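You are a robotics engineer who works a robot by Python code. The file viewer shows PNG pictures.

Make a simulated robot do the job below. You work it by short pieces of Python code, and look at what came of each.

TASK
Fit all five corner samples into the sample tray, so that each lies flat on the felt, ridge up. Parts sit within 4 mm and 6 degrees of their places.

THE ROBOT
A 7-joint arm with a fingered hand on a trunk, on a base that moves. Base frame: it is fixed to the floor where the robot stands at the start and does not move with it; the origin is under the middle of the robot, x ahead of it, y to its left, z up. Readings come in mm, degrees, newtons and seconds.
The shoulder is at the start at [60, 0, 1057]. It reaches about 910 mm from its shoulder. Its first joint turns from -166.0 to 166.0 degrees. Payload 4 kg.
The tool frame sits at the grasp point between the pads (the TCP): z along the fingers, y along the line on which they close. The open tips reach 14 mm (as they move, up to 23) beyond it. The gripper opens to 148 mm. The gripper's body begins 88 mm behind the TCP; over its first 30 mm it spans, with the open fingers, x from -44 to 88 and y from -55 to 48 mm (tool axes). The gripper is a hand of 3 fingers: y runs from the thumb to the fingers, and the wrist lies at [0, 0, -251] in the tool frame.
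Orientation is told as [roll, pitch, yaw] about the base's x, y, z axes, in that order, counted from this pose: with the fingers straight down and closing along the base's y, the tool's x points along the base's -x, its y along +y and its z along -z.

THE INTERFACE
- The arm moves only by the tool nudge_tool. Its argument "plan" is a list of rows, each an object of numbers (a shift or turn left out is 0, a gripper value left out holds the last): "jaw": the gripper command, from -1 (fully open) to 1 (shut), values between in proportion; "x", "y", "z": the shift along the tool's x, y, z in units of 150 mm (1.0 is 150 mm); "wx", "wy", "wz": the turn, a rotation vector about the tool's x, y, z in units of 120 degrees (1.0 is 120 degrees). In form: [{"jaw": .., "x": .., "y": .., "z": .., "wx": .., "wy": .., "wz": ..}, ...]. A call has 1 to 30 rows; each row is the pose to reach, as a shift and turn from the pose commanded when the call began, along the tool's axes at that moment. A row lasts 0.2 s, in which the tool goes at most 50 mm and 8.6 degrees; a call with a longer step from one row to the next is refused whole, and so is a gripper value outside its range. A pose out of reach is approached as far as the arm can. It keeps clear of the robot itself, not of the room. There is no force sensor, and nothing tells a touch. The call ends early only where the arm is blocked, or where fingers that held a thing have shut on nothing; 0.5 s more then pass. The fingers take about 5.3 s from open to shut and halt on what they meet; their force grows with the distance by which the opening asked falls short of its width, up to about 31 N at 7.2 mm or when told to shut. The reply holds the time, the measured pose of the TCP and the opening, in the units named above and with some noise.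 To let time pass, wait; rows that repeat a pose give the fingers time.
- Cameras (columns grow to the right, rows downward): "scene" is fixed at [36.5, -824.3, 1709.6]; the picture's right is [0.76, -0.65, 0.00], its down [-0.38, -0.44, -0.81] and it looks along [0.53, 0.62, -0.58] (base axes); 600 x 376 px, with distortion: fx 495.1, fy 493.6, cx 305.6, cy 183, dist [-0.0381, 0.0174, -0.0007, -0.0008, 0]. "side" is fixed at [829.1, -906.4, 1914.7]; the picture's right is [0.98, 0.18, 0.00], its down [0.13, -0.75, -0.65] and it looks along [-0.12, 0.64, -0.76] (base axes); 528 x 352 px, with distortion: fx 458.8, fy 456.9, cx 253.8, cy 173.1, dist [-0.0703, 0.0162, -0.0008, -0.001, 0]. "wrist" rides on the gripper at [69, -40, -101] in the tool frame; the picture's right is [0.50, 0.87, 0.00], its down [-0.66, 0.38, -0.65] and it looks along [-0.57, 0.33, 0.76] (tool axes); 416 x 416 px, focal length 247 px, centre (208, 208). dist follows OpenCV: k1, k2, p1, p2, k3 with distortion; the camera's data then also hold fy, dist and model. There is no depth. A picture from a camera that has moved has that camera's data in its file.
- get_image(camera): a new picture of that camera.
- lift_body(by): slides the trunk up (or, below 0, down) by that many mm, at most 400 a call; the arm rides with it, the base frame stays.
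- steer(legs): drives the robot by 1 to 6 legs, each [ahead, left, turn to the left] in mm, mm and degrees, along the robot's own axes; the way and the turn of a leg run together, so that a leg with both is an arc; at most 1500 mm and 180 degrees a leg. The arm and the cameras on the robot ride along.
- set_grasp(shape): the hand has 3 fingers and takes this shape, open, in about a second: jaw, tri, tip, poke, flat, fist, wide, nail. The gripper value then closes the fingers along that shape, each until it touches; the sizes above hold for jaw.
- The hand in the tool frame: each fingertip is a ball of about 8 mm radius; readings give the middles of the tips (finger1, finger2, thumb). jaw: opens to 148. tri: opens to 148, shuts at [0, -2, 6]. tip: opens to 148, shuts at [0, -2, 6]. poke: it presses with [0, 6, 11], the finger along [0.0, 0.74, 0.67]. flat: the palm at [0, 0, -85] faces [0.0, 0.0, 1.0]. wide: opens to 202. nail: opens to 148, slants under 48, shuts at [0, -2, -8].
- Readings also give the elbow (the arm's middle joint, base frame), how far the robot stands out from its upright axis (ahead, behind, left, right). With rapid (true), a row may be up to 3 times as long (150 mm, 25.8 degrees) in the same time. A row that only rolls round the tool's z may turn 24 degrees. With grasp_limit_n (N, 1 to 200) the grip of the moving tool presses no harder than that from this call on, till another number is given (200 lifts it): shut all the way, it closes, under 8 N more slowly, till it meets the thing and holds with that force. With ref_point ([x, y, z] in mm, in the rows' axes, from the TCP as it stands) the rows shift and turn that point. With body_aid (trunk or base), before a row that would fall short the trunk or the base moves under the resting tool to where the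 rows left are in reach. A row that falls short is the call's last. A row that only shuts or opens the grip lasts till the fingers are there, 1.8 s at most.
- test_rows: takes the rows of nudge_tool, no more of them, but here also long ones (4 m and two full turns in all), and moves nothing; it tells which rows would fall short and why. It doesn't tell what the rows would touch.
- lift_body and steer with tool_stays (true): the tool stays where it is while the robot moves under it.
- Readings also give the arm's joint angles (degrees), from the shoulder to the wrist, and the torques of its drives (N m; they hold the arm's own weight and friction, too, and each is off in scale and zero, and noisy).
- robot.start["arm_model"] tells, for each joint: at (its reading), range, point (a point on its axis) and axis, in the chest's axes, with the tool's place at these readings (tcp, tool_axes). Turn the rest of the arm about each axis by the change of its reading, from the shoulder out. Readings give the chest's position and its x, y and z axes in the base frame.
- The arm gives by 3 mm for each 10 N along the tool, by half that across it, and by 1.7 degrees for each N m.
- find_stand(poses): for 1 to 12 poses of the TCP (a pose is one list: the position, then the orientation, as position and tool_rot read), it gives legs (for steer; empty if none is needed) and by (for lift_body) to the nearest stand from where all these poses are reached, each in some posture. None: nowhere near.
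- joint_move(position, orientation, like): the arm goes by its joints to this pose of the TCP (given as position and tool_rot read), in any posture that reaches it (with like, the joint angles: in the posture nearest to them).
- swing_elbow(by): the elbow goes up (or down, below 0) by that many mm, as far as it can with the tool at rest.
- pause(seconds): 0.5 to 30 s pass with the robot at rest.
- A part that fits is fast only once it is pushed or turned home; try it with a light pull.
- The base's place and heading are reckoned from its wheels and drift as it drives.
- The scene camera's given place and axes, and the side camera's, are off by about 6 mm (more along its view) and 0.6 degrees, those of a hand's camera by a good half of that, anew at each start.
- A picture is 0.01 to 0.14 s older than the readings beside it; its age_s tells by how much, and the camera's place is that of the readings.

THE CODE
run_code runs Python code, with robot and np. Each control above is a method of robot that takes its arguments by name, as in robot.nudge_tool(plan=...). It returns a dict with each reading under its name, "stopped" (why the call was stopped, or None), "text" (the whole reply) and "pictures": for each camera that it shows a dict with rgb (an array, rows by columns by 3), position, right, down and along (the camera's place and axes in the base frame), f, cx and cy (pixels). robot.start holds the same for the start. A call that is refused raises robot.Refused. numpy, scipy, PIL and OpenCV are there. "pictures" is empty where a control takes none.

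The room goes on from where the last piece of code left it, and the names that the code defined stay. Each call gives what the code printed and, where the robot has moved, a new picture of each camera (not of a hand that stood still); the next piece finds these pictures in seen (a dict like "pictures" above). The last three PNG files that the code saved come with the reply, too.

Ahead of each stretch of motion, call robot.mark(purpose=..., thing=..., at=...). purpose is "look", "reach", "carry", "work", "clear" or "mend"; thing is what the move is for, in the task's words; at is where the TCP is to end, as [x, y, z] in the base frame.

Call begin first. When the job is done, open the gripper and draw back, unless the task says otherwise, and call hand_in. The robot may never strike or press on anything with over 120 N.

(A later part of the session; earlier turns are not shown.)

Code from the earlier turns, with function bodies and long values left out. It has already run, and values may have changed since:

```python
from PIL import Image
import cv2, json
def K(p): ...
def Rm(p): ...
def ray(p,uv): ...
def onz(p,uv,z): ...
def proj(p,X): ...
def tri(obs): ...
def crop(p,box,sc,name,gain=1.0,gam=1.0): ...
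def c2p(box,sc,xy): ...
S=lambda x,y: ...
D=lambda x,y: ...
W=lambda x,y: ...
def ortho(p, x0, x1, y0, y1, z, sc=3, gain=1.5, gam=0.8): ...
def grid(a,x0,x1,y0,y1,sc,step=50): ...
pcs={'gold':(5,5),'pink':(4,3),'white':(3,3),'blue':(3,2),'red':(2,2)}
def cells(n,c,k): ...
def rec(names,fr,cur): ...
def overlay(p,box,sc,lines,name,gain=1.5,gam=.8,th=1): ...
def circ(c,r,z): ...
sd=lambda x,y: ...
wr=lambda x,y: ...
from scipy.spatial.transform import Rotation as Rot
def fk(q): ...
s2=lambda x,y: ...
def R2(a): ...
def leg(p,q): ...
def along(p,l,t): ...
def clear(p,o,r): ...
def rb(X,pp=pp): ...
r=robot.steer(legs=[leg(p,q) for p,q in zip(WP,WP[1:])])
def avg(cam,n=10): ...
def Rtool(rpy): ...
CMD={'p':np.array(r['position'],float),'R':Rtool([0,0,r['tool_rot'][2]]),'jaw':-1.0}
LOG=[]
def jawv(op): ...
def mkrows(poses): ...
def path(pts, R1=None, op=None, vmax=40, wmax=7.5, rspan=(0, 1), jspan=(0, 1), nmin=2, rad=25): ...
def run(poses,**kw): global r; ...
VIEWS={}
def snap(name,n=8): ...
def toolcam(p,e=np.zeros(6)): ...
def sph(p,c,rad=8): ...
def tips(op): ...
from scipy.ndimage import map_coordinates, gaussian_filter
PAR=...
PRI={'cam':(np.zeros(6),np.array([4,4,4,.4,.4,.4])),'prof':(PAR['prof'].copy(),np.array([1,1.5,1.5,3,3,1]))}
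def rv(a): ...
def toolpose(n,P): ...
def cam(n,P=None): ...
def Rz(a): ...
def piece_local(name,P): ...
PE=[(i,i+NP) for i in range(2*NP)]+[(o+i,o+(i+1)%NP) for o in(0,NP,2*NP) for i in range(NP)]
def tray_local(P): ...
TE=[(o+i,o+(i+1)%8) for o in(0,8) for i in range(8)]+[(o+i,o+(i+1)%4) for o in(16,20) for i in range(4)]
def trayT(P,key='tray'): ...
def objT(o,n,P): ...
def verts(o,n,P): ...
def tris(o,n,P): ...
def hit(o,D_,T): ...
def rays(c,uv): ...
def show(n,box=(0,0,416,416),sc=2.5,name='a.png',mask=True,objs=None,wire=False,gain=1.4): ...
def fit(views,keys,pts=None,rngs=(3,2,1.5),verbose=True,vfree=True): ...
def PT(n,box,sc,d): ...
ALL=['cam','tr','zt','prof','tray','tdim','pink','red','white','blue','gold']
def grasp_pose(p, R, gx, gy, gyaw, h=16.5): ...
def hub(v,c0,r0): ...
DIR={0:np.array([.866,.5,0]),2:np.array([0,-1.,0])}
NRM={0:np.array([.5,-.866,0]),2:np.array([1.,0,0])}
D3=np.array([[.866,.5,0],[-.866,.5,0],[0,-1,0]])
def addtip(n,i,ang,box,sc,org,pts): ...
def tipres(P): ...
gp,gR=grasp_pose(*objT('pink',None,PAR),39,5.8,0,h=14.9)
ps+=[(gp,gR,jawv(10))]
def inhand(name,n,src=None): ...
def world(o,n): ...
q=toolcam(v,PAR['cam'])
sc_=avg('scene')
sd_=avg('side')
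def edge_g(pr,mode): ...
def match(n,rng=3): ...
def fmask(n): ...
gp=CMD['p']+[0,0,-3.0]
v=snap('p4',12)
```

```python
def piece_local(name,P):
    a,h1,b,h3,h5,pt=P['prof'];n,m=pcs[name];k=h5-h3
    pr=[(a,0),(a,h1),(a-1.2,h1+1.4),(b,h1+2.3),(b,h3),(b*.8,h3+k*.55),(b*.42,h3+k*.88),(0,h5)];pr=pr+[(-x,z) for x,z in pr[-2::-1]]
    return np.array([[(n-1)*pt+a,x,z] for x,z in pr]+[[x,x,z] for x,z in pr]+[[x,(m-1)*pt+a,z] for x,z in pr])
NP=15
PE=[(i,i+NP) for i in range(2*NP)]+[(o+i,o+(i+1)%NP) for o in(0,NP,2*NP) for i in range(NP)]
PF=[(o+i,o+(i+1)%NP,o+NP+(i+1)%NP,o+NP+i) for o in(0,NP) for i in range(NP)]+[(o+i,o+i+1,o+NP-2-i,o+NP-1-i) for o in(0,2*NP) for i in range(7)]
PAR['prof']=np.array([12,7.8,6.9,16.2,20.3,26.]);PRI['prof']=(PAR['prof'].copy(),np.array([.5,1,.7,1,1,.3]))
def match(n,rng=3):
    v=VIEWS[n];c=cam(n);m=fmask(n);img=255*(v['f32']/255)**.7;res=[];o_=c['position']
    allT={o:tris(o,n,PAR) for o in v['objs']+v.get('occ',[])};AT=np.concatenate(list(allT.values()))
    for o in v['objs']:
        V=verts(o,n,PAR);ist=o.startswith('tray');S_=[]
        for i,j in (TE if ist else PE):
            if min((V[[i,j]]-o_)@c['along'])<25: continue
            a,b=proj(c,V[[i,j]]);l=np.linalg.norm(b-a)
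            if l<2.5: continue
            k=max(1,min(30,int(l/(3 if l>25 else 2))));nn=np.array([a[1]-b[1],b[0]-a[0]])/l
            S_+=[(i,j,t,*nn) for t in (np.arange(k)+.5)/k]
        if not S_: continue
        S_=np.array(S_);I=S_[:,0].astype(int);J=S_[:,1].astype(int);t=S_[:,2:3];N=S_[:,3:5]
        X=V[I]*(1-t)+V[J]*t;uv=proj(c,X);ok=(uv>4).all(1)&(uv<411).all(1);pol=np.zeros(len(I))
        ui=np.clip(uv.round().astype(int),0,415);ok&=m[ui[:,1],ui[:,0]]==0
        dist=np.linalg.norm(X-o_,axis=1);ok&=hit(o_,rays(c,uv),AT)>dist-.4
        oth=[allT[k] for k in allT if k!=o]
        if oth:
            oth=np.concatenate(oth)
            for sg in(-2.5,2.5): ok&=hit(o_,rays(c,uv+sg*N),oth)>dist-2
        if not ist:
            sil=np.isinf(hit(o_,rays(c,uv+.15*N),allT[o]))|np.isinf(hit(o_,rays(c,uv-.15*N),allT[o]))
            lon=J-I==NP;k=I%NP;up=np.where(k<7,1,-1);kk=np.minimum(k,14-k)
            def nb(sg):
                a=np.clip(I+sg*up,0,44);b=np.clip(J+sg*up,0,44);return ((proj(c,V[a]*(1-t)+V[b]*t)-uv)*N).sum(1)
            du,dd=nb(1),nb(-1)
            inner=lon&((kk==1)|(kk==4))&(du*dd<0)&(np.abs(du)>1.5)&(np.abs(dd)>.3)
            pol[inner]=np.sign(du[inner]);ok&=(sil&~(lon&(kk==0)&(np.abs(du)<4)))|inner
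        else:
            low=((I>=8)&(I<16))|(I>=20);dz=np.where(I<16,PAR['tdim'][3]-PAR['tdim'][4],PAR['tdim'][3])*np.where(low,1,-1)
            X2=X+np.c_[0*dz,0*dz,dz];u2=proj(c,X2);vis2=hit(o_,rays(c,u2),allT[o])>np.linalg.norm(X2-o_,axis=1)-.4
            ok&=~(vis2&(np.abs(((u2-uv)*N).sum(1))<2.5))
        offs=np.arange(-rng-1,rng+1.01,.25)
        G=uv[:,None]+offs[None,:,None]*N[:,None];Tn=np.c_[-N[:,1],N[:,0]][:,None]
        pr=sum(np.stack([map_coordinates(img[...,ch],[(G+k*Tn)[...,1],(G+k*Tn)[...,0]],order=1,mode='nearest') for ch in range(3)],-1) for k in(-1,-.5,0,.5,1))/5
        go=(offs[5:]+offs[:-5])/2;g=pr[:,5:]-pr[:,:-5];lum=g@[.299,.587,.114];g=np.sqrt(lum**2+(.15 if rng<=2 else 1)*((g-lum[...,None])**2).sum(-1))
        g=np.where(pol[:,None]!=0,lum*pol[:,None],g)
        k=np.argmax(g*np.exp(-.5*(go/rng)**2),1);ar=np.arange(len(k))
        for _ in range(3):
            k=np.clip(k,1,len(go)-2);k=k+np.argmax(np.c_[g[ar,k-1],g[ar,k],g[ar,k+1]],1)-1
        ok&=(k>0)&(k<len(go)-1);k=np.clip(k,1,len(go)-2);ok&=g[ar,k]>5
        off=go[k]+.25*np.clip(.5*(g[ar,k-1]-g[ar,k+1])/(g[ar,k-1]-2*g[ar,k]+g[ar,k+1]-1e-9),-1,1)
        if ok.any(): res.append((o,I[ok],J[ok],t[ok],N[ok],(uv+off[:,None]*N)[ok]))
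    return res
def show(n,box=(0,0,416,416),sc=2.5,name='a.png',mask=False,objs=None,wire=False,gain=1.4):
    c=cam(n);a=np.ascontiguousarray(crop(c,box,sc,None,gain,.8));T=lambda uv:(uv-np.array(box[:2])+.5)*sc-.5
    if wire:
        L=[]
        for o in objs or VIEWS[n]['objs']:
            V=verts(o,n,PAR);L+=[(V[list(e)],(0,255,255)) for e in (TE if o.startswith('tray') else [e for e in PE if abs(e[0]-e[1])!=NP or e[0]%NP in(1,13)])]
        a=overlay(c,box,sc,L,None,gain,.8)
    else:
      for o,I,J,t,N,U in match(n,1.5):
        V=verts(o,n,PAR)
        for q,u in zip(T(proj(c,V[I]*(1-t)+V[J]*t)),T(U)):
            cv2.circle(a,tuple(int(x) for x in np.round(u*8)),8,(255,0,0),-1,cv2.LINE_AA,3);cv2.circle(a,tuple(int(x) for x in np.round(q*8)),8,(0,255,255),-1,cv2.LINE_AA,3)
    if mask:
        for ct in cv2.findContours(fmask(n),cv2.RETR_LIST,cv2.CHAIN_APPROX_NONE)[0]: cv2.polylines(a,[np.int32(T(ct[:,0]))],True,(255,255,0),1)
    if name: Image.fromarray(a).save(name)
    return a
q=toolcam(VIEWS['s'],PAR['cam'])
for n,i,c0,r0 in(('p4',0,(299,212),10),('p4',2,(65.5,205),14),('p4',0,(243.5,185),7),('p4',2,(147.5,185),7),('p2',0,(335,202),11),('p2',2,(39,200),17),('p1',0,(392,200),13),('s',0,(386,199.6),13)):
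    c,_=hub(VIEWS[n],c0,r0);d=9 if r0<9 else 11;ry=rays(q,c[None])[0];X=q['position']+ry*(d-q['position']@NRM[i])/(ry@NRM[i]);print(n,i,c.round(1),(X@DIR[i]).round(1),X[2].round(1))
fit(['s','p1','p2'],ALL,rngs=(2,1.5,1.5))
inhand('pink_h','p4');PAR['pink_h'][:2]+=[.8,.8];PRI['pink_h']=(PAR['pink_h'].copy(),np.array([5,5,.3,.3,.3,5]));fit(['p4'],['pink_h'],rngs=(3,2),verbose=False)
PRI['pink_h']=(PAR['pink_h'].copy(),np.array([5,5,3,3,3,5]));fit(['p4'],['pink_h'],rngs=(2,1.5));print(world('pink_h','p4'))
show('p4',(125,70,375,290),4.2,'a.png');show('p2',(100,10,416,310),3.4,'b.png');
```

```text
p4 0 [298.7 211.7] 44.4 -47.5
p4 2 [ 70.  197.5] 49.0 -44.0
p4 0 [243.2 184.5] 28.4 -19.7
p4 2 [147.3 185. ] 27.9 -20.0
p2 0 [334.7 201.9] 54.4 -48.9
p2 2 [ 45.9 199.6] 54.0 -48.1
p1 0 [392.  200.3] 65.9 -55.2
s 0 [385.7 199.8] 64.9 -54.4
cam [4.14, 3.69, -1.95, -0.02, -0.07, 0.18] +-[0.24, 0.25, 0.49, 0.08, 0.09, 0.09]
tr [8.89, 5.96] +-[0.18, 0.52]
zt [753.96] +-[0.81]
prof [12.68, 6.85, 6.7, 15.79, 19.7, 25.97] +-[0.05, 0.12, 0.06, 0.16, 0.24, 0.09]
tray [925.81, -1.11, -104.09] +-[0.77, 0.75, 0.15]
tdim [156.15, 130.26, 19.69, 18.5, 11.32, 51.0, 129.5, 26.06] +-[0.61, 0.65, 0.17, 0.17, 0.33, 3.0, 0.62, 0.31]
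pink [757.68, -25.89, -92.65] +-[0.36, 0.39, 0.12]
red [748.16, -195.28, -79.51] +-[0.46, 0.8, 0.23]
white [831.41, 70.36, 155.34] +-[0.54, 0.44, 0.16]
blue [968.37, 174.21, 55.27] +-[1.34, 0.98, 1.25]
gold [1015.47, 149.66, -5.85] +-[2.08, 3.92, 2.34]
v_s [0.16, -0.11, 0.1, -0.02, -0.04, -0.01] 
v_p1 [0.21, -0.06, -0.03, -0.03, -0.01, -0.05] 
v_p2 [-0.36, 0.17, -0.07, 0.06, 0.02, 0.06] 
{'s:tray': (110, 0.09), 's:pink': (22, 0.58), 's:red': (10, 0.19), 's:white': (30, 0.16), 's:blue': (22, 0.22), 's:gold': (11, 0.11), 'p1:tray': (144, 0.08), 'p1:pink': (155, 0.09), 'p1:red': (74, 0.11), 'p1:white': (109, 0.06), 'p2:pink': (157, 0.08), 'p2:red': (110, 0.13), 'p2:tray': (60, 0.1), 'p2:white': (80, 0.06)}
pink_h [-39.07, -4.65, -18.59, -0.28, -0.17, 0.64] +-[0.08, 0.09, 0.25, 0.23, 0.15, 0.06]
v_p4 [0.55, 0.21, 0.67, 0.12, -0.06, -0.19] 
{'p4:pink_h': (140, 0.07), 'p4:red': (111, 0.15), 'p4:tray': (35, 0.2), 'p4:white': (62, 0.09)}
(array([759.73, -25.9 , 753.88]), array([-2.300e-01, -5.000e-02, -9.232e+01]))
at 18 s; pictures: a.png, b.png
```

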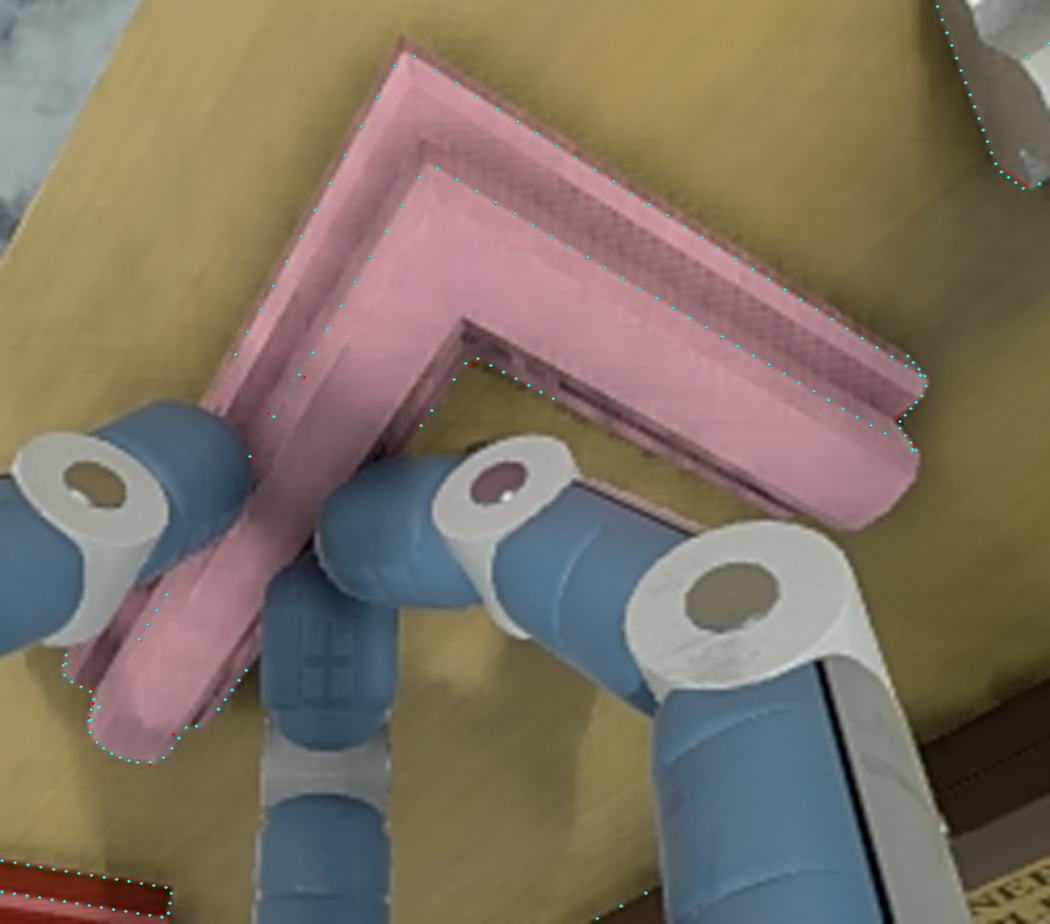

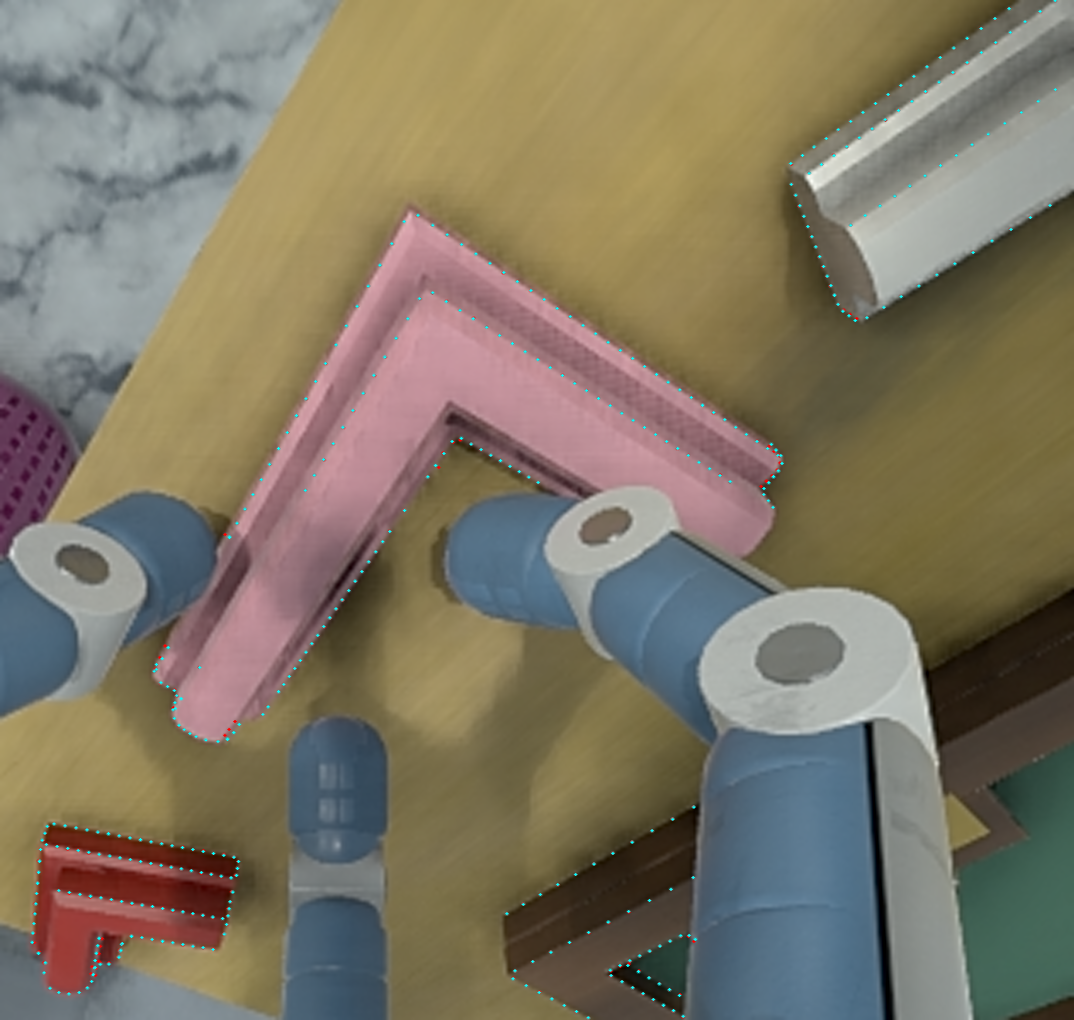

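```python
def fmask(n):
    v=VIEWS[n];q=toolcam(v,PAR['cam']);m=np.zeros((416,416),np.uint8);m[378:]=1
    for i,t in enumerate(v['read']['fingertips']):
        t=np.array(t);d=D3[i];rho=t@d;an=np.radians(np.interp(rho,[8,16,27,63,82],[28,25,22,0,-11]) if i==2 else np.interp(rho,[8,25,62,82],[43,43,13,-12]))
        u=d*np.sin(an)-np.array([0,0,np.cos(an)])
        ch=[(t+5.9*u,10.3),(t+28*u,12),(d*np.interp(rho,[8,25,62],[44,54.5,66])+[0,0,np.interp(rho,[8,25,62],[-47,-49,-55])],14),(d*42+[0,0,-89],11)]
        for a,b in zip(ch,ch[1:]):
            uv=np.vstack([proj(q,sph(q,*x)) for x in(a,b)]);cv2.fillConvexPoly(m,cv2.convexHull(np.int32(uv.round())),1)
    for poly in v.get('mask',[]): cv2.fillPoly(m,[np.int32(poly)],1)
    return m
PAR['gold']=np.array([1103.5,140.3,-3.3])
for k in('gold','blue','white','red','pink'): PRI[k]=(PAR[k].copy(),np.array([4,4,3.]))
def place_pose(h,tgt,dz=0,tk='tray'):
    tp,tR=trayT(PAR,tk);p=tp+tR@np.r_[tgt[:2],PAR['tdim'][4]+dz];R=tR@Rz(tgt[2]);x=PAR[h]
    Ru=R@(rv([x[3],x[4],0])@Rz(x[5])).T;return p-Ru@x[:3],Ru@np.diag([-1.,1,-1])
def rpy(R): return Rot.from_matrix(R@np.diag([-1.,1,-1])).as_euler('xyz',degrees=True).round(2)
TG={'pink':[39,91,-90],'gold':[13,117,-90],'red':[143,91,90],'blue':[65,39,0],'white':[143,65,180]}
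pp_,pR=place_pose('pink_h',TG['pink'],16);print(pp_,rpy(pR))
ps=path([CMD['p']+[0,0,50],pp_+[0,0,22],pp_],pR,vmax=24,rspan=(.1,.93))
print(len(ps),robot.test_rows(plan=mkrows(ps))['text'])
robot.mark(purpose='carry',thing='pink corner sample',at=(pp_-[0,0,16]).round(1).tolist())
run(ps);v=snap('p5',16);v['objs']=['pink_h2','tray'];PAR['pink_h2']=PAR['pink_h'].copy();PRI['pink_h2']=PRI['pink_h']
show('p5',wire=True,mask=True);
```

```text
[965.58508571 -55.55230851 799.77120471] [  0.28   0.17 165.28]
18 every row is in reach
fingertips at the last pose, as now bent (base frame): [[968.0, -64.0, 799.0], [955.0, -61.0, 799.0], [968.0, -40.0, 796.0]]
18 rows; cmd [965.6 -55.6 799.8] meas [963.1, -55.2, 800.6] [0.5, 0.3, 165.2] open 19.3 [[5.8, 7.2, 2.7], [-6.5, 7.3, 1.9], [-0.2, -16.6, 5.2]] q [-26.4, 57.2, -28.1, 87.6, 34.9, 43.6, 26.3] chest [631.9, 427.1, 1106.6]
p5 cam in cmd tool [  66.21  -39.93 -102.13] [[0.4993, 0.8664, -0.0025], [-0.6569, 0.3766, -0.6531], [-0.565, 0.3278, 0.7572]]
at 22 s; pictures: scene, wrist, side, a.png
```

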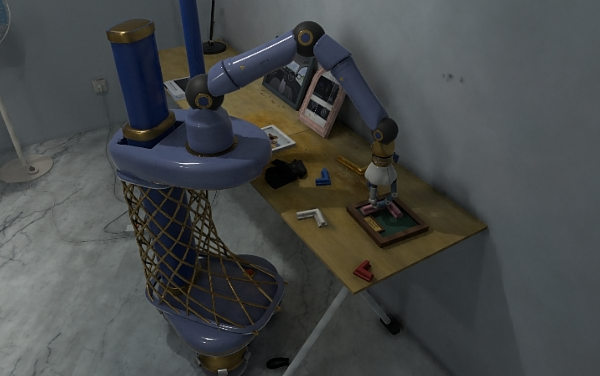

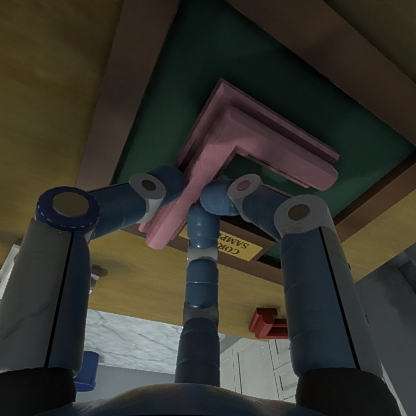

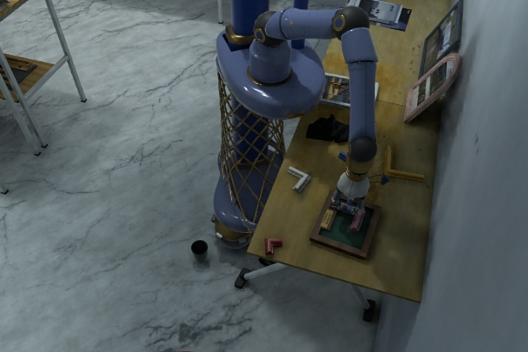

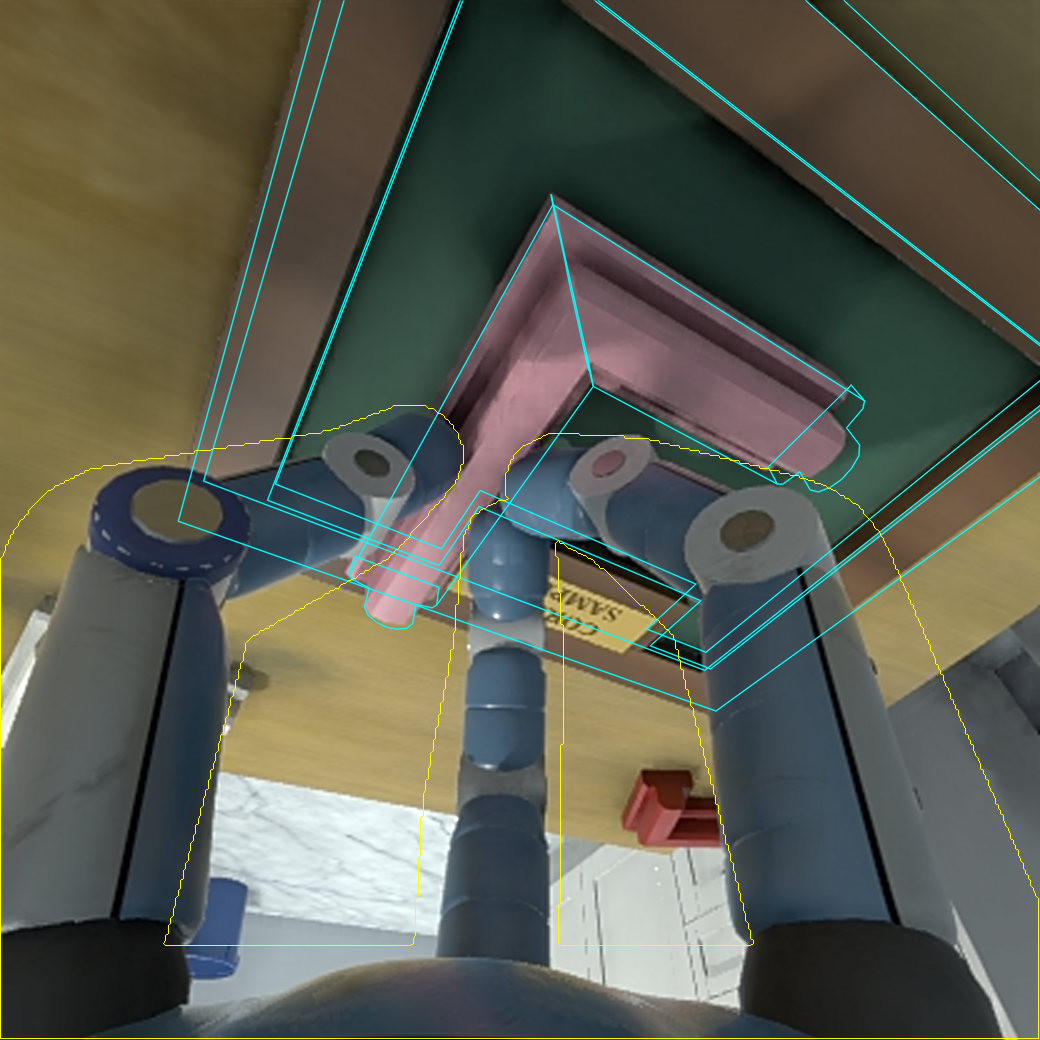

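```python
VS=np.array([.8,.8,.6,.15,.15,.2])
def rel(o,n,tk='tray'):
    p,R=objT(o,n,PAR);tp,tR=trayT(PAR,tk);return (tR.T@(p-tp)-[0,0,PAR['tdim'][4]]).round(2),Rot.from_matrix(tR.T@R).as_euler('xyz',degrees=True).round(2)
PAR['pink_h2'][3]-=6;PRI['pink_h2']=(PAR['pink_h2'].copy(),np.array([5,5,3,6,6,5]))
PAR['v_p5']=np.array([-2.,-1,0,0,0,0])
VIEWS['p5']['objs']=['pink_h2','tray']
fit(['p5'],['pink_h2'],rngs=(8,5,3,2),verbose=False)
VIEWS['p5']['objs']=['pink_h2','tray','red']
fit(['s','p1','p2','p4','p5'],ALL+['pink_h','pink_h2'],rngs=(3,2,1.5));print(rel('pink_h2','p5'))
show('p5',(60,0,416,350),3,'a.png',gain=2);
```

```text
cam [4.1, 3.58, -2.22, -0.07, -0.12, 0.15] +-[0.25, 0.25, 0.48, 0.07, 0.09, 0.08]
tr [8.9, 5.99] +-[0.18, 0.51]
zt [754.73] +-[0.62]
prof [12.6, 6.89, 6.68, 15.84, 19.66, 25.85] +-[0.03, 0.08, 0.04, 0.1, 0.12, 0.07]
tray [923.93, -0.07, -103.97] +-[0.53, 0.55, 0.14]
tdim [155.62, 130.26, 19.47, 18.61, 11.15, 50.83, 129.16, 25.77] +-[0.44, 0.39, 0.13, 0.13, 0.19, 0.45, 0.43, 0.22]
pink [756.96, -25.36, -92.59] +-[0.39, 0.42, 0.13]
red [747.65, -193.77, -79.38] +-[0.5, 0.64, 0.19]
white [830.3, 70.52, 155.4] +-[0.48, 0.46, 0.16]
blue [967.41, 175.53, 56.95] +-[1.16, 0.95, 1.53]
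gold [1101.8, 145.35, -2.07] +-[3.79, 1.91, 1.37]
pink_h [-39.38, -4.88, -17.8, -0.3, -0.08, 0.65] +-[0.22, 0.18, 0.57, 0.25, 0.18, 0.11]
pink_h2 [-40.66, -5.17, -19.62, -5.34, -1.38, -0.5] +-[0.22, 0.19, 0.61, 0.26, 0.21, 0.12]
v_s [0.34, -0.48, -0.13, -0.04, 0.02, 0.03] 
v_p1 [-0.05, 0.05, -0.39, -0.05, 0.08, -0.01] 
v_p2 [-0.85, 0.39, -0.03, 0.07, 0.05, 0.12] 
v_p4 [0.04, 0.49, 0.78, 0.09, -0.04, -0.16] 
v_p5 [0.72, -0.8, -0.23, -0.13, 0.1, 0.03] 
{'s:tray': (109, 0.12), 's:pink': (22, 0.64), 's:red': (10, 0.13), 's:white': (29, 0.14), 's:blue': (24, 0.16), 's:gold': (9, 0.28), 'p1:tray': (130, 0.11), 'p1:pink': (158, 0.1), 'p1:red': (74, 0.12), 'p1:white': (109, 0.08), 'p2:pink': (157, 0.07), 'p2:red': (109, 0.13), 'p2:tray': (57, 0.09), 'p2:white': (80, 0.05), 'p4:pink_h': (150, 0.07), 'p4:red': (111, 0.15), 'p4:tray': (41, 0.09), 'p4:white': (62, 0.07), 'p5:pink_h2': (160, 0.24), 'p5:tray': (82, 0.1), 'p5:red': (55, 0.15)}
(array([39.87, 95.48, 14.08]), array([ -4.9 ,  -1.31, -91.17]))
at 22 s; pictures: a.png
```

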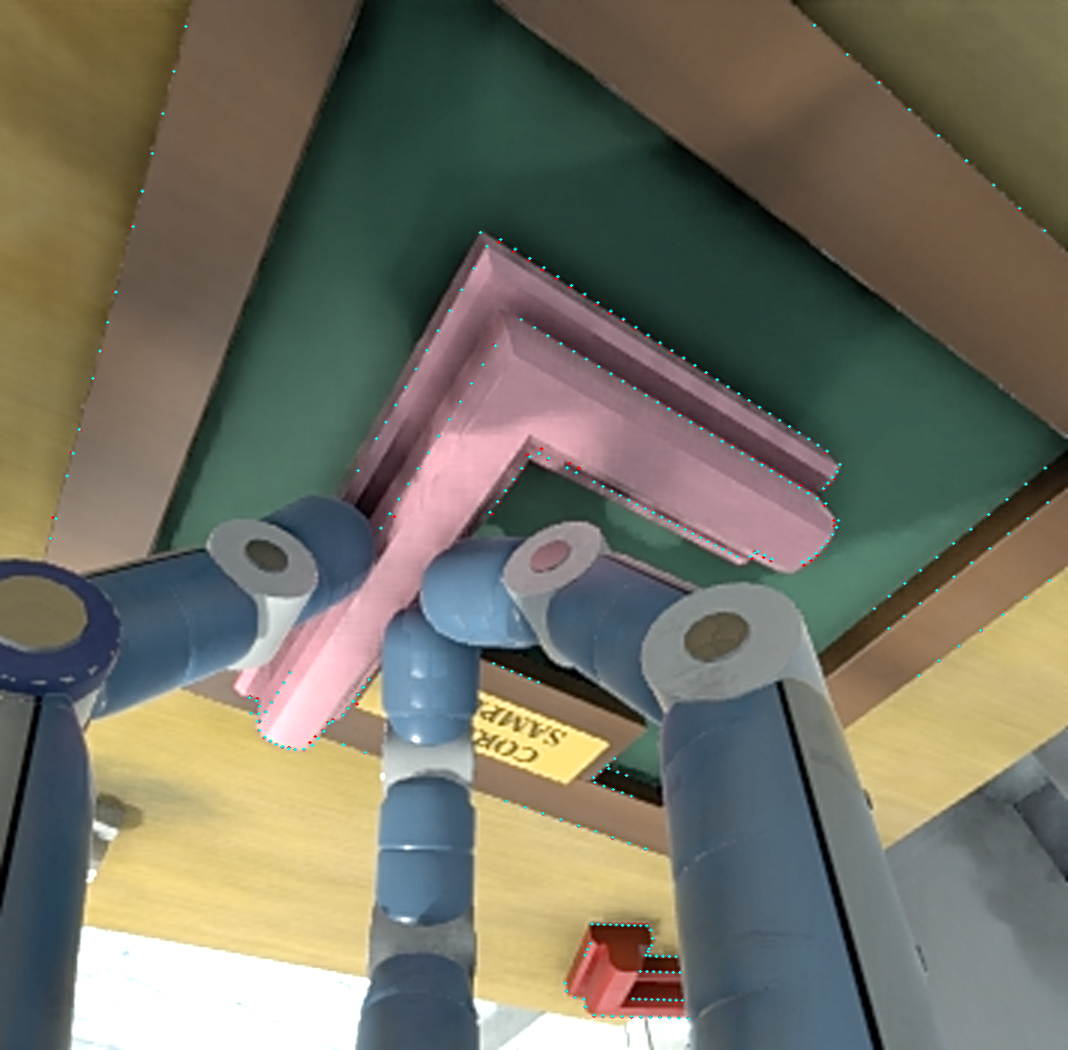

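```python
def fmask(n):
    v=VIEWS[n];q=toolcam(v,PAR['cam']);m=np.zeros((416,416),np.uint8);m[378:]=1
    for i,t in enumerate(v['read']['fingertips']):
        t=np.array(t);d=D3[i];rho=t@d;an=np.radians(np.interp(rho,[8,16,27,63,82],[28,25,22,0,-11]) if i==2 else np.interp(rho,[8,25,62,82],[43,43,13,-12]))
        u=d*np.sin(an)-np.array([0,0,np.cos(an)]);lat=(t-d*rho)*[1,1,0]
        ch=[(t+5.9*u,10.2),(t+27.5*u-.2*lat,10.8),(d*np.interp(rho,[8,25,62],[45,55,66])+.5*lat+[0,0,np.interp(rho,[8,25,62],[-46,-48,-54])],11.5),(d*42+[0,0,-89],9)]
        for a,b in zip(ch,ch[1:]):
            uv=np.vstack([proj(q,sph(q,*x)) for x in(a,b)]);cv2.fillConvexPoly(m,cv2.convexHull(np.int32(uv.round())),1)
        if i!=1: cv2.fillConvexPoly(m,cv2.convexHull(np.int32(proj(q,sph(q,ch[2][0]+6*NRM[i],11.5)).round())),1)
    for poly in v.get('mask',[]): cv2.fillPoly(m,[np.int32(poly)],1)
    return m
def match(n,rng=3):
    v=VIEWS[n];c=cam(n);m=fmask(n);img=255*(v['f32']/255)**.7;res=[];o_=c['position']
    allT={o:tris(o,n,PAR) for o in v['objs']+v.get('occ',[])};AT=np.concatenate(list(allT.values()))
    for o in v['objs']:
        V=verts(o,n,PAR);ist=o.startswith('tray');S_=[]
        for i,j in (TE if ist else PE):
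            if min((V[[i,j]]-o_)@c['along'])<15: continue
            a,b=proj(c,V[[i,j]]);l=np.linalg.norm(b-a)
            if l<2.5: continue
            k=max(1,min(50 if ist else 30,int(l/(3 if l>25 else 2))));nn=np.array([a[1]-b[1],b[0]-a[0]])/l
            S_+=[(i,j,t,*nn) for t in (np.arange(k)+.5)/k]
        if not S_: continue
        S_=np.array(S_);I=S_[:,0].astype(int);J=S_[:,1].astype(int);t=S_[:,2:3];N=S_[:,3:5]
        X=V[I]*(1-t)+V[J]*t;uv=proj(c,X);ok=(uv>4).all(1)&(uv<411).all(1);pol=np.zeros(len(I))
        ui=np.clip(uv.round().astype(int),0,415);ok&=m[ui[:,1],ui[:,0]]==0
        dist=np.linalg.norm(X-o_,axis=1);ok&=hit(o_,rays(c,uv),AT)>dist-.4
        oth=[allT[k] for k in allT if k!=o]
        if oth:
            oth=np.concatenate(oth)
            for sg in(-2.5,2.5): ok&=hit(o_,rays(c,uv+sg*N),oth)>dist+(3 if ist else -2)
        if not ist:
            sil=np.isinf(hit(o_,rays(c,uv+.15*N),allT[o]))|np.isinf(hit(o_,rays(c,uv-.15*N),allT[o]))
            lon=J-I==NP;k=I%NP;up=np.where(k<7,1,-1);kk=np.minimum(k,14-k)
            def nb(sg):
                a=np.clip(I+sg*up,0,44);b=np.clip(J+sg*up,0,44);return ((proj(c,V[a]*(1-t)+V[b]*t)-uv)*N).sum(1)
            du,dd=nb(1),nb(-1)
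            inner=lon&((kk==1)|(kk==4))&(du*dd<0)&(np.abs(du)>1.5)&(np.abs(dd)>.3)
            pol[inner]=np.sign(du[inner]);ok&=(sil&~(lon&(kk==0)&(np.abs(du)<4)))|inner
        else:
            low=((I>=8)&(I<16))|(I>=20);dz=np.where(I<16,PAR['tdim'][3]-PAR['tdim'][4],PAR['tdim'][3])*np.where(low,1,-1)
            X2=X+np.c_[0*dz,0*dz,dz];u2=proj(c,X2);vis2=hit(o_,rays(c,u2),allT[o])>np.linalg.norm(X2-o_,axis=1)-.4
            dw=((u2-uv)*N).sum(1);ok&=~(low&vis2&(np.abs(dw)<3));tp=~low&vis2&(I<8);pol[tp]=-np.sign(dw[tp])
        offs=np.arange(-rng-1,rng+1.01,.25)
        G=uv[:,None]+offs[None,:,None]*N[:,None];Tn=np.c_[-N[:,1],N[:,0]][:,None]
        pr=sum(np.stack([map_coordinates(img[...,ch],[(G+k*Tn)[...,1],(G+k*Tn)[...,0]],order=1,mode='nearest') for ch in range(3)],-1) for k in(-1,-.5,0,.5,1))/5
        go=(offs[5:]+offs[:-5])/2;g=pr[:,5:]-pr[:,:-5];lum=g@[.299,.587,.114];g=np.sqrt(lum**2+(.15 if rng<=2 else 1)*((g-lum[...,None])**2).sum(-1))
        g=np.where(pol[:,None]!=0,lum*pol[:,None],g)
        k=np.argmax(g*np.exp(-.5*(go/rng)**2),1);ar=np.arange(len(k))
        for _ in range(3):
            k=np.clip(k,1,len(go)-2);k=k+np.argmax(np.c_[g[ar,k-1],g[ar,k],g[ar,k+1]],1)-1
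        ok&=(k>0)&(k<len(go)-1);k=np.clip(k,1,len(go)-2);ok&=g[ar,k]>4
        off=go[k]+.25*np.clip(.5*(g[ar,k-1]-g[ar,k+1])/(g[ar,k-1]-2*g[ar,k]+g[ar,k+1]-1e-9),-1,1)
        if ok.any(): res.append((o,I[ok],J[ok],t[ok],N[ok],(uv+off[:,None]*N)[ok]))
    return res
def score(n,o):
    c=cam(n);sv=VIEWS[n]['objs'];so=VIEWS[n].get('occ',[]);VIEWS[n]['objs']=[o];VIEWS[n]['occ']=so+[k for k in sv if k!=o];M=match(n,1.5);VIEWS[n]['objs']=sv;VIEWS[n]['occ']=so
    if not M: return 0
    _,I,J,t,N,U=M[0];V=verts(o,n,PAR);e=((proj(c,V[I]*(1-t)+V[J]*t)-U)*N).sum(1);return float(np.exp(-.5*(e/.3)**2).sum())
def multi(n,o,sig,N=8):
    x0=PAR[o].copy();best=[];rg=np.random.default_rng(0);sv=VIEWS[n]['objs'];so=VIEWS[n].get('occ',[]);VIEWS[n]['objs']=[o];VIEWS[n]['occ']=so+[k for k in sv if k!=o]
    for i in range(N):
        PAR[o]=x0+(rg.normal(size=len(x0))*sig if i else 0);fit([n],[o],rngs=(4,2.5,1.5) if i%2 else (2,1.5),verbose=False,vfree=False);best.append((score(n,o),PAR[o].copy()))
    VIEWS[n]['objs']=sv;VIEWS[n]['occ']=so;best.sort(key=lambda b:-b[0]);PAR[o]=best[0][1]
    for b in best[:4]: print(round(b[0]),b[1].round(2))
import time;t0=time.time()
multi('p5','pink_h2',np.array([.7,.7,1,1.5,1,.5]));print(time.time()-t0)
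VIEWS['s']['objs']=['tray','red','white','blue']
fit(['s','p1','p2','p4','p5'],[k for k in ALL if k!='gold']+['pink_h','pink_h2'],rngs=(2,1.5));print(rel('pink_h2','p5'))
show('p5',(60,0,416,350),3,'a.png',gain=2,mask=True);show('p5',(130,70,350,260),5,'b.png',gain=2);
```

```text
107 [-40.17  -5.12 -20.85  -6.01  -2.03  -0.59]
98 [-40.68  -5.2  -19.55  -5.44  -1.36  -0.52]
98 [-40.65  -5.17 -19.65  -5.39  -1.41  -0.51]
97 [-40.65  -5.18 -19.64  -5.39  -1.4   -0.51]
1.2754228115081787
cam [4.01, 3.51, -2.27, -0.1, -0.17, 0.14] +-[0.24, 0.24, 0.48, 0.07, 0.09, 0.08]
tr [8.89, 5.99] +-[0.18, 0.51]
zt [754.83] +-[0.61]
prof [12.62, 6.87, 6.68, 15.8, 19.59, 25.82] +-[0.03, 0.08, 0.04, 0.1, 0.12, 0.07]
tray [924.21, 0.38, -104.04] +-[0.51, 0.51, 0.13]
tdim [155.85, 129.88, 19.52, 18.59, 11.09, 52.51, 129.56, 25.71] +-[0.37, 0.3, 0.07, 0.1, 0.14, 0.35, 0.36, 0.16]
pink [757.07, -25.33, -92.58] +-[0.39, 0.42, 0.13]
red [747.8, -193.56, -79.41] +-[0.49, 0.64, 0.2]
white [830.42, 70.55, 155.39] +-[0.47, 0.47, 0.16]
blue [966.92, 175.21, 55.55] +-[1.19, 1.01, 1.5]
pink_h [-39.39, -4.9, -17.68, -0.28, -0.04, 0.67] +-[0.21, 0.18, 0.57, 0.24, 0.17, 0.11]
pink_h2 [-40.2, -5.15, -20.73, -6.09, -2.01, -0.59] +-[0.22, 0.18, 0.61, 0.25, 0.2, 0.12]
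v_s [0.19, -0.45, -0.04, -0.05, 0.01, 0.03] 
v_p1 [0.02, 0.01, -0.45, -0.05, 0.07, -0.03] 
v_p2 [-0.74, 0.41, 0.01, 0.09, 0.07, 0.12] 
v_p4 [0.17, 0.55, 0.82, 0.1, -0.0, -0.17] 
v_p5 [0.5, -0.65, -0.34, -0.16, 0.1, 0.11] 
{'s:tray': (150, 0.1), 's:red': (10, 0.13), 's:white': (29, 0.19), 's:blue': (23, 0.25), 'p1:tray': (163, 0.1), 'p1:pink': (160, 0.09), 'p1:red': (74, 0.12), 'p1:white': (109, 0.07), 'p2:pink': (168, 0.08), 'p2:red': (110, 0.14), 'p2:tray': (106, 0.1), 'p2:white': (80, 0.05), 'p4:pink_h': (161, 0.08), 'p4:red': (121, 0.16), 'p4:tray': (80, 0.09), 'p4:white': (62, 0.08), 'p5:pink_h2': (170, 0.22), 'p5:tray': (223, 0.11), 'p5:red': (57, 0.17)}
(array([40.16, 94.63, 12.83]), array([ -5.61,  -1.95, -91.07]))
at 22 s; pictures: a.png, b.png
```

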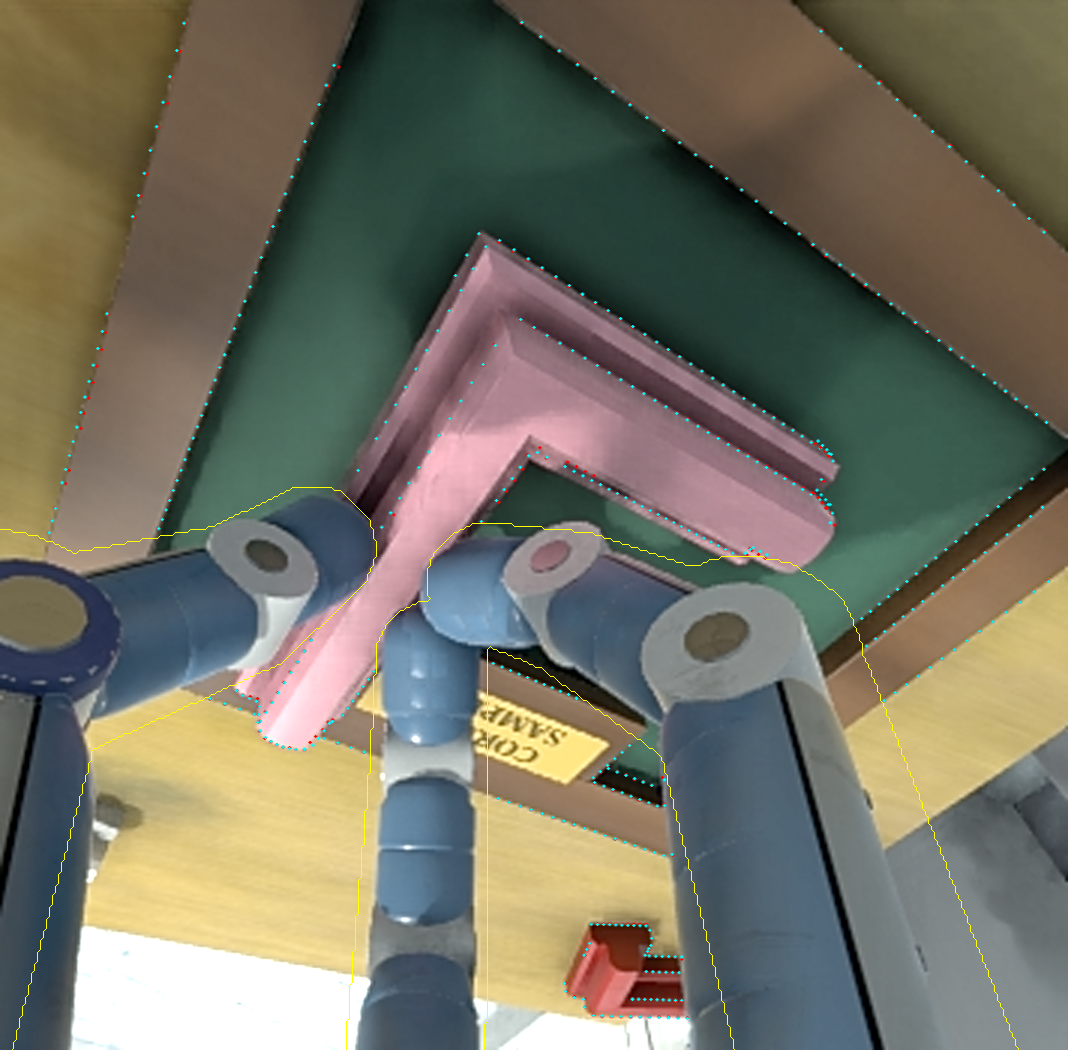

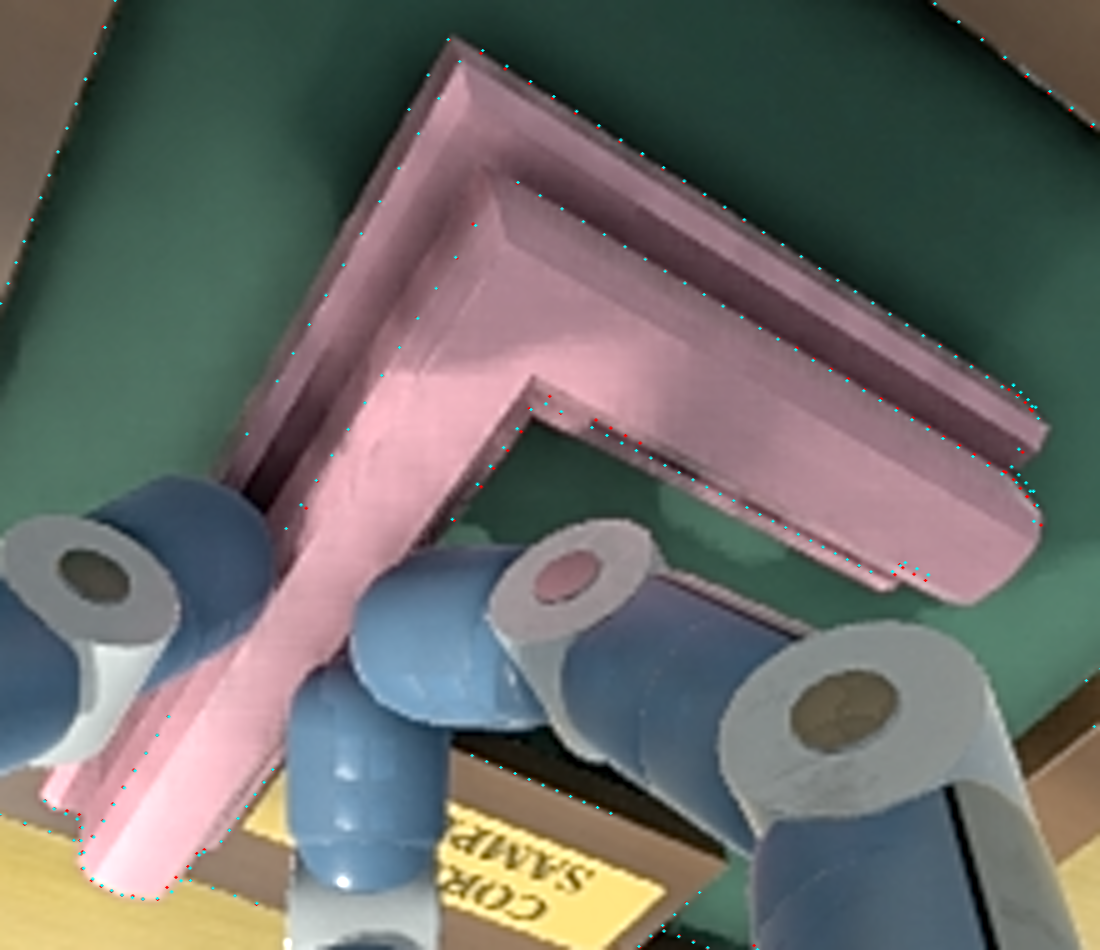

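```python
fit(['p5'],['pink_h2'],PT('p5',(130,70),5,{'pink_h2':{29:(453,36),28:(458,58),25:(483,172),16:(532,416),43:(1050,430),31:(889,591),13:(40,796),7:(112,892)}}),vfree=False)
fit(['p5'],['pink_h2'],rngs=(1,1));print(rel('pink_h2','p5'),score('p5','pink_h2'))
fit(['s','p1','p2','p4','p5'],[k for k in ALL if k!='gold']+['pink_h','pink_h2'],rngs=(1,1));print(rel('pink_h2','p5'))
show('p5',(130,70,350,260),5,'b.png',gain=2,wire=True);
```

```text
pink_h2 [-38.96, -4.96, -21.16, -2.0, -1.85, -0.08] +-[0.27, 0.28, 0.84, 0.61, 0.54, 0.17]
2.232223057665489
pink_h2 [-39.36, -5.28, -18.86, -5.17, -0.13, -0.15] +-[0.08, 0.1, 0.29, 0.23, 0.18, 0.06]
v_p5 [0.5, -0.67, -0.34, -0.16, 0.1, 0.1] 
{'p5:pink_h2': (151, 0.08), 'p5:tray': (219, 0.1), 'p5:red': (56, 0.18)}
(array([40.02, 93.81, 14.69]), array([-4.720e+00, -3.000e-02, -9.072e+01])) 127.07520287400703
cam [3.99, 3.51, -2.22, -0.1, -0.17, 0.14] +-[0.25, 0.24, 0.48, 0.07, 0.09, 0.08]
tr [8.89, 5.96] +-[0.18, 0.51]
zt [754.8] +-[0.62]
prof [12.62, 6.87, 6.66, 15.78, 19.54, 25.83] +-[0.04, 0.09, 0.04, 0.11, 0.13, 0.07]
tray [924.23, 0.41, -104.03] +-[0.52, 0.52, 0.13]
tdim [155.86, 129.85, 19.53, 18.58, 11.09, 52.54, 129.55, 25.68] +-[0.38, 0.31, 0.07, 0.11, 0.15, 0.37, 0.38, 0.17]
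pink [757.06, -25.36, -92.56] +-[0.39, 0.43, 0.13]
red [747.82, -193.55, -79.42] +-[0.49, 0.65, 0.22]
white [830.4, 70.54, 155.4] +-[0.48, 0.48, 0.16]
blue [966.96, 174.89, 55.28] +-[1.25, 1.05, 1.56]
pink_h [-39.37, -4.88, -17.76, -0.23, -0.09, 0.68] +-[0.21, 0.18, 0.58, 0.25, 0.18, 0.11]
pink_h2 [-39.35, -5.28, -18.89, -5.17, -0.12, -0.15] +-[0.21, 0.19, 0.59, 0.24, 0.2, 0.11]
v_s [0.19, -0.41, -0.03, -0.05, 0.0, 0.02] 
v_p1 [0.01, -0.01, -0.44, -0.05, 0.07, -0.02] 
v_p2 [-0.75, 0.39, 0.02, 0.09, 0.07, 0.13] 
v_p4 [0.18, 0.53, 0.79, 0.09, -0.01, -0.16] 
v_p5 [0.51, -0.63, -0.34, -0.16, 0.09, 0.11] 
{'s:tray': (155, 0.1), 's:red': (10, 0.13), 's:white': (30, 0.2), 's:blue': (23, 0.18), 'p1:tray': (161, 0.1), 'p1:pink': (156, 0.07), 'p1:red': (74, 0.12), 'p1:white': (108, 0.06), 'p2:pink': (168, 0.07), 'p2:red': (111, 0.14), 'p2:tray': (105, 0.1), 'p2:white': (81, 0.05), 'p4:pink_h': (165, 0.07), 'p4:red': (121, 0.17), 'p4:tray': (81, 0.09), 'p4:white': (62, 0.06), 'p5:pink_h2': (151, 0.08), 'p5:tray': (219, 0.1), 'p5:red': (57, 0.16)}
(array([40.03, 93.77, 14.69]), array([-4.710e+00, -1.000e-02, -9.072e+01]))
at 22 s; pictures: b.png
```

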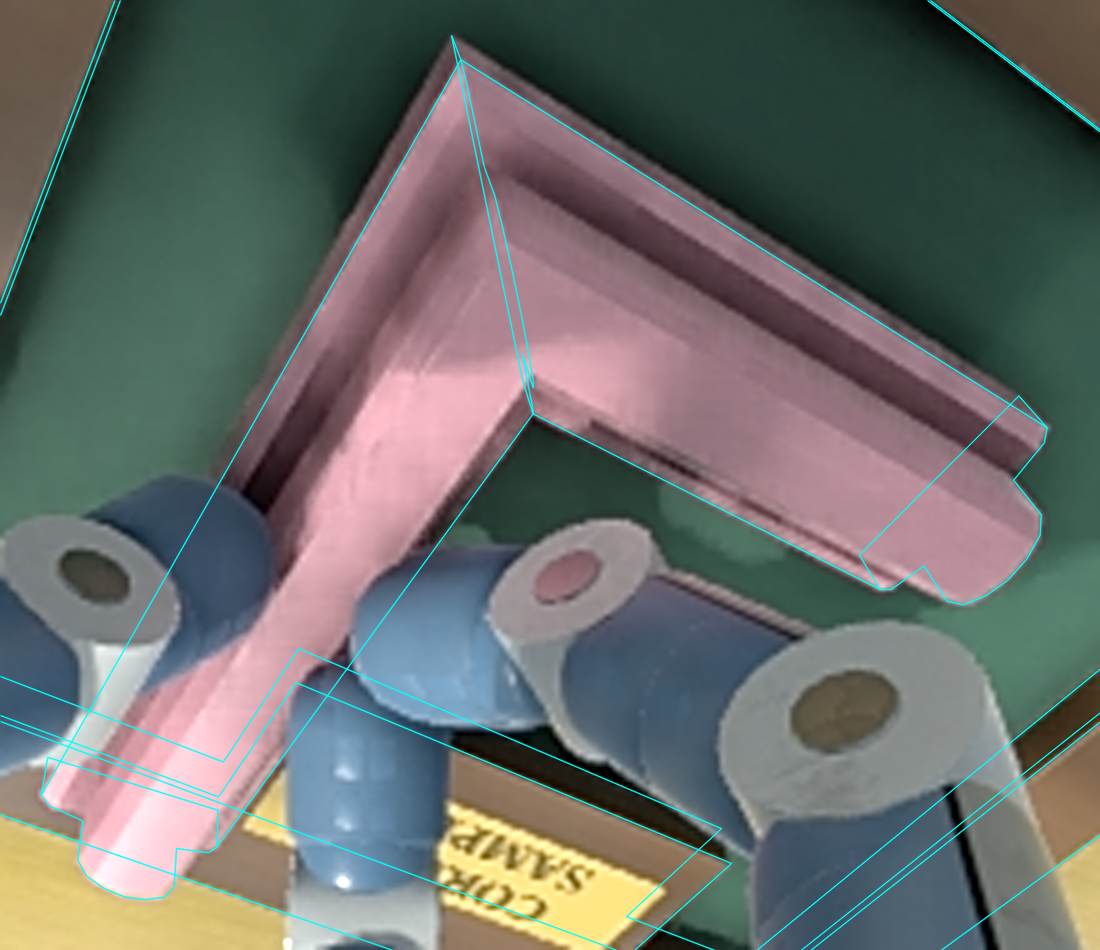

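```python
def place_cmd(h,n,tgt,dz,tk='tray'):
    p,R=place_pose(h,np.array(tgt,float),dz,tk);e=PAR['v_'+n];return p-e[:3],rv(e[3:]).T@R
def nxt(n,prev,objs,h=None,hp=None,sig=(2,2,2,3,3,3),N=14):
    v=snap(n,N);v['objs']=list(objs)
    if 'tk' in VIEWS[prev]: v['tk']=VIEWS[prev]['tk']
    PAR['v_'+n]=PAR['v_'+prev].copy()
    if h: PAR[h]=PAR[hp].copy();PRI[h]=(PAR[h].copy(),np.array(sig,float))
    return v
p_,R_=place_cmd('pink_h2','p5',[38.5,91.6,-90],2.5)
robot.mark(purpose='carry',thing='pink corner sample',at=(p_-[0,0,2.5]).round(1).tolist())
run(path([p_+[0,0,8],p_],R_,vmax=4,wmax=2.5,rspan=(0,.45),rad=3))
nxt('p6','p5',['pink_h3','tray','red'],'pink_h3','pink_h2')
fit(['p6'],['pink_h3'],rngs=(1.5,1,1));print(rel('pink_h3','p6'),score('p6','pink_h3'))
show('p6',(60,0,416,350),3,'a.png',gain=2,wire=True);
```

```text
6 rows; cmd [964.2 -52.5 787.9] meas [963.3, -53.2, 788.6] [5.1, -0.1, 165.9] open 19.3 [[5.8, 7.2, 2.7], [-6.5, 7.3, 1.9], [-0.2, -16.6, 5.2]] q [-29.7, 57.4, -29.0, 91.5, 34.6, 36.8, 27.2] chest [632.0, 427.0, 1106.6]
p6 cam in cmd tool [  68.33  -40.64 -101.77] [[0.4985, 0.8669, 0.0009], [-0.6532, 0.3762, -0.6571], [-0.57, 0.327, 0.7538]]
pink_h3 [-39.39, -5.34, -18.79, -5.23, -0.1, -0.16] +-[0.08, 0.1, 0.28, 0.22, 0.17, 0.06]
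v_p6 [0.3, -0.67, -0.09, -0.04, 0.35, 0.05] 
{'p6:pink_h3': (157, 0.09), 'p6:tray': (226, 0.12), 'p6:red': (59, 0.29)}
(array([38.54, 91.36,  2.66]), array([ -0.11,  -0.26, -90.07])) 133.2074300172529
at 24 s; pictures: scene, wrist, side, a.png
```

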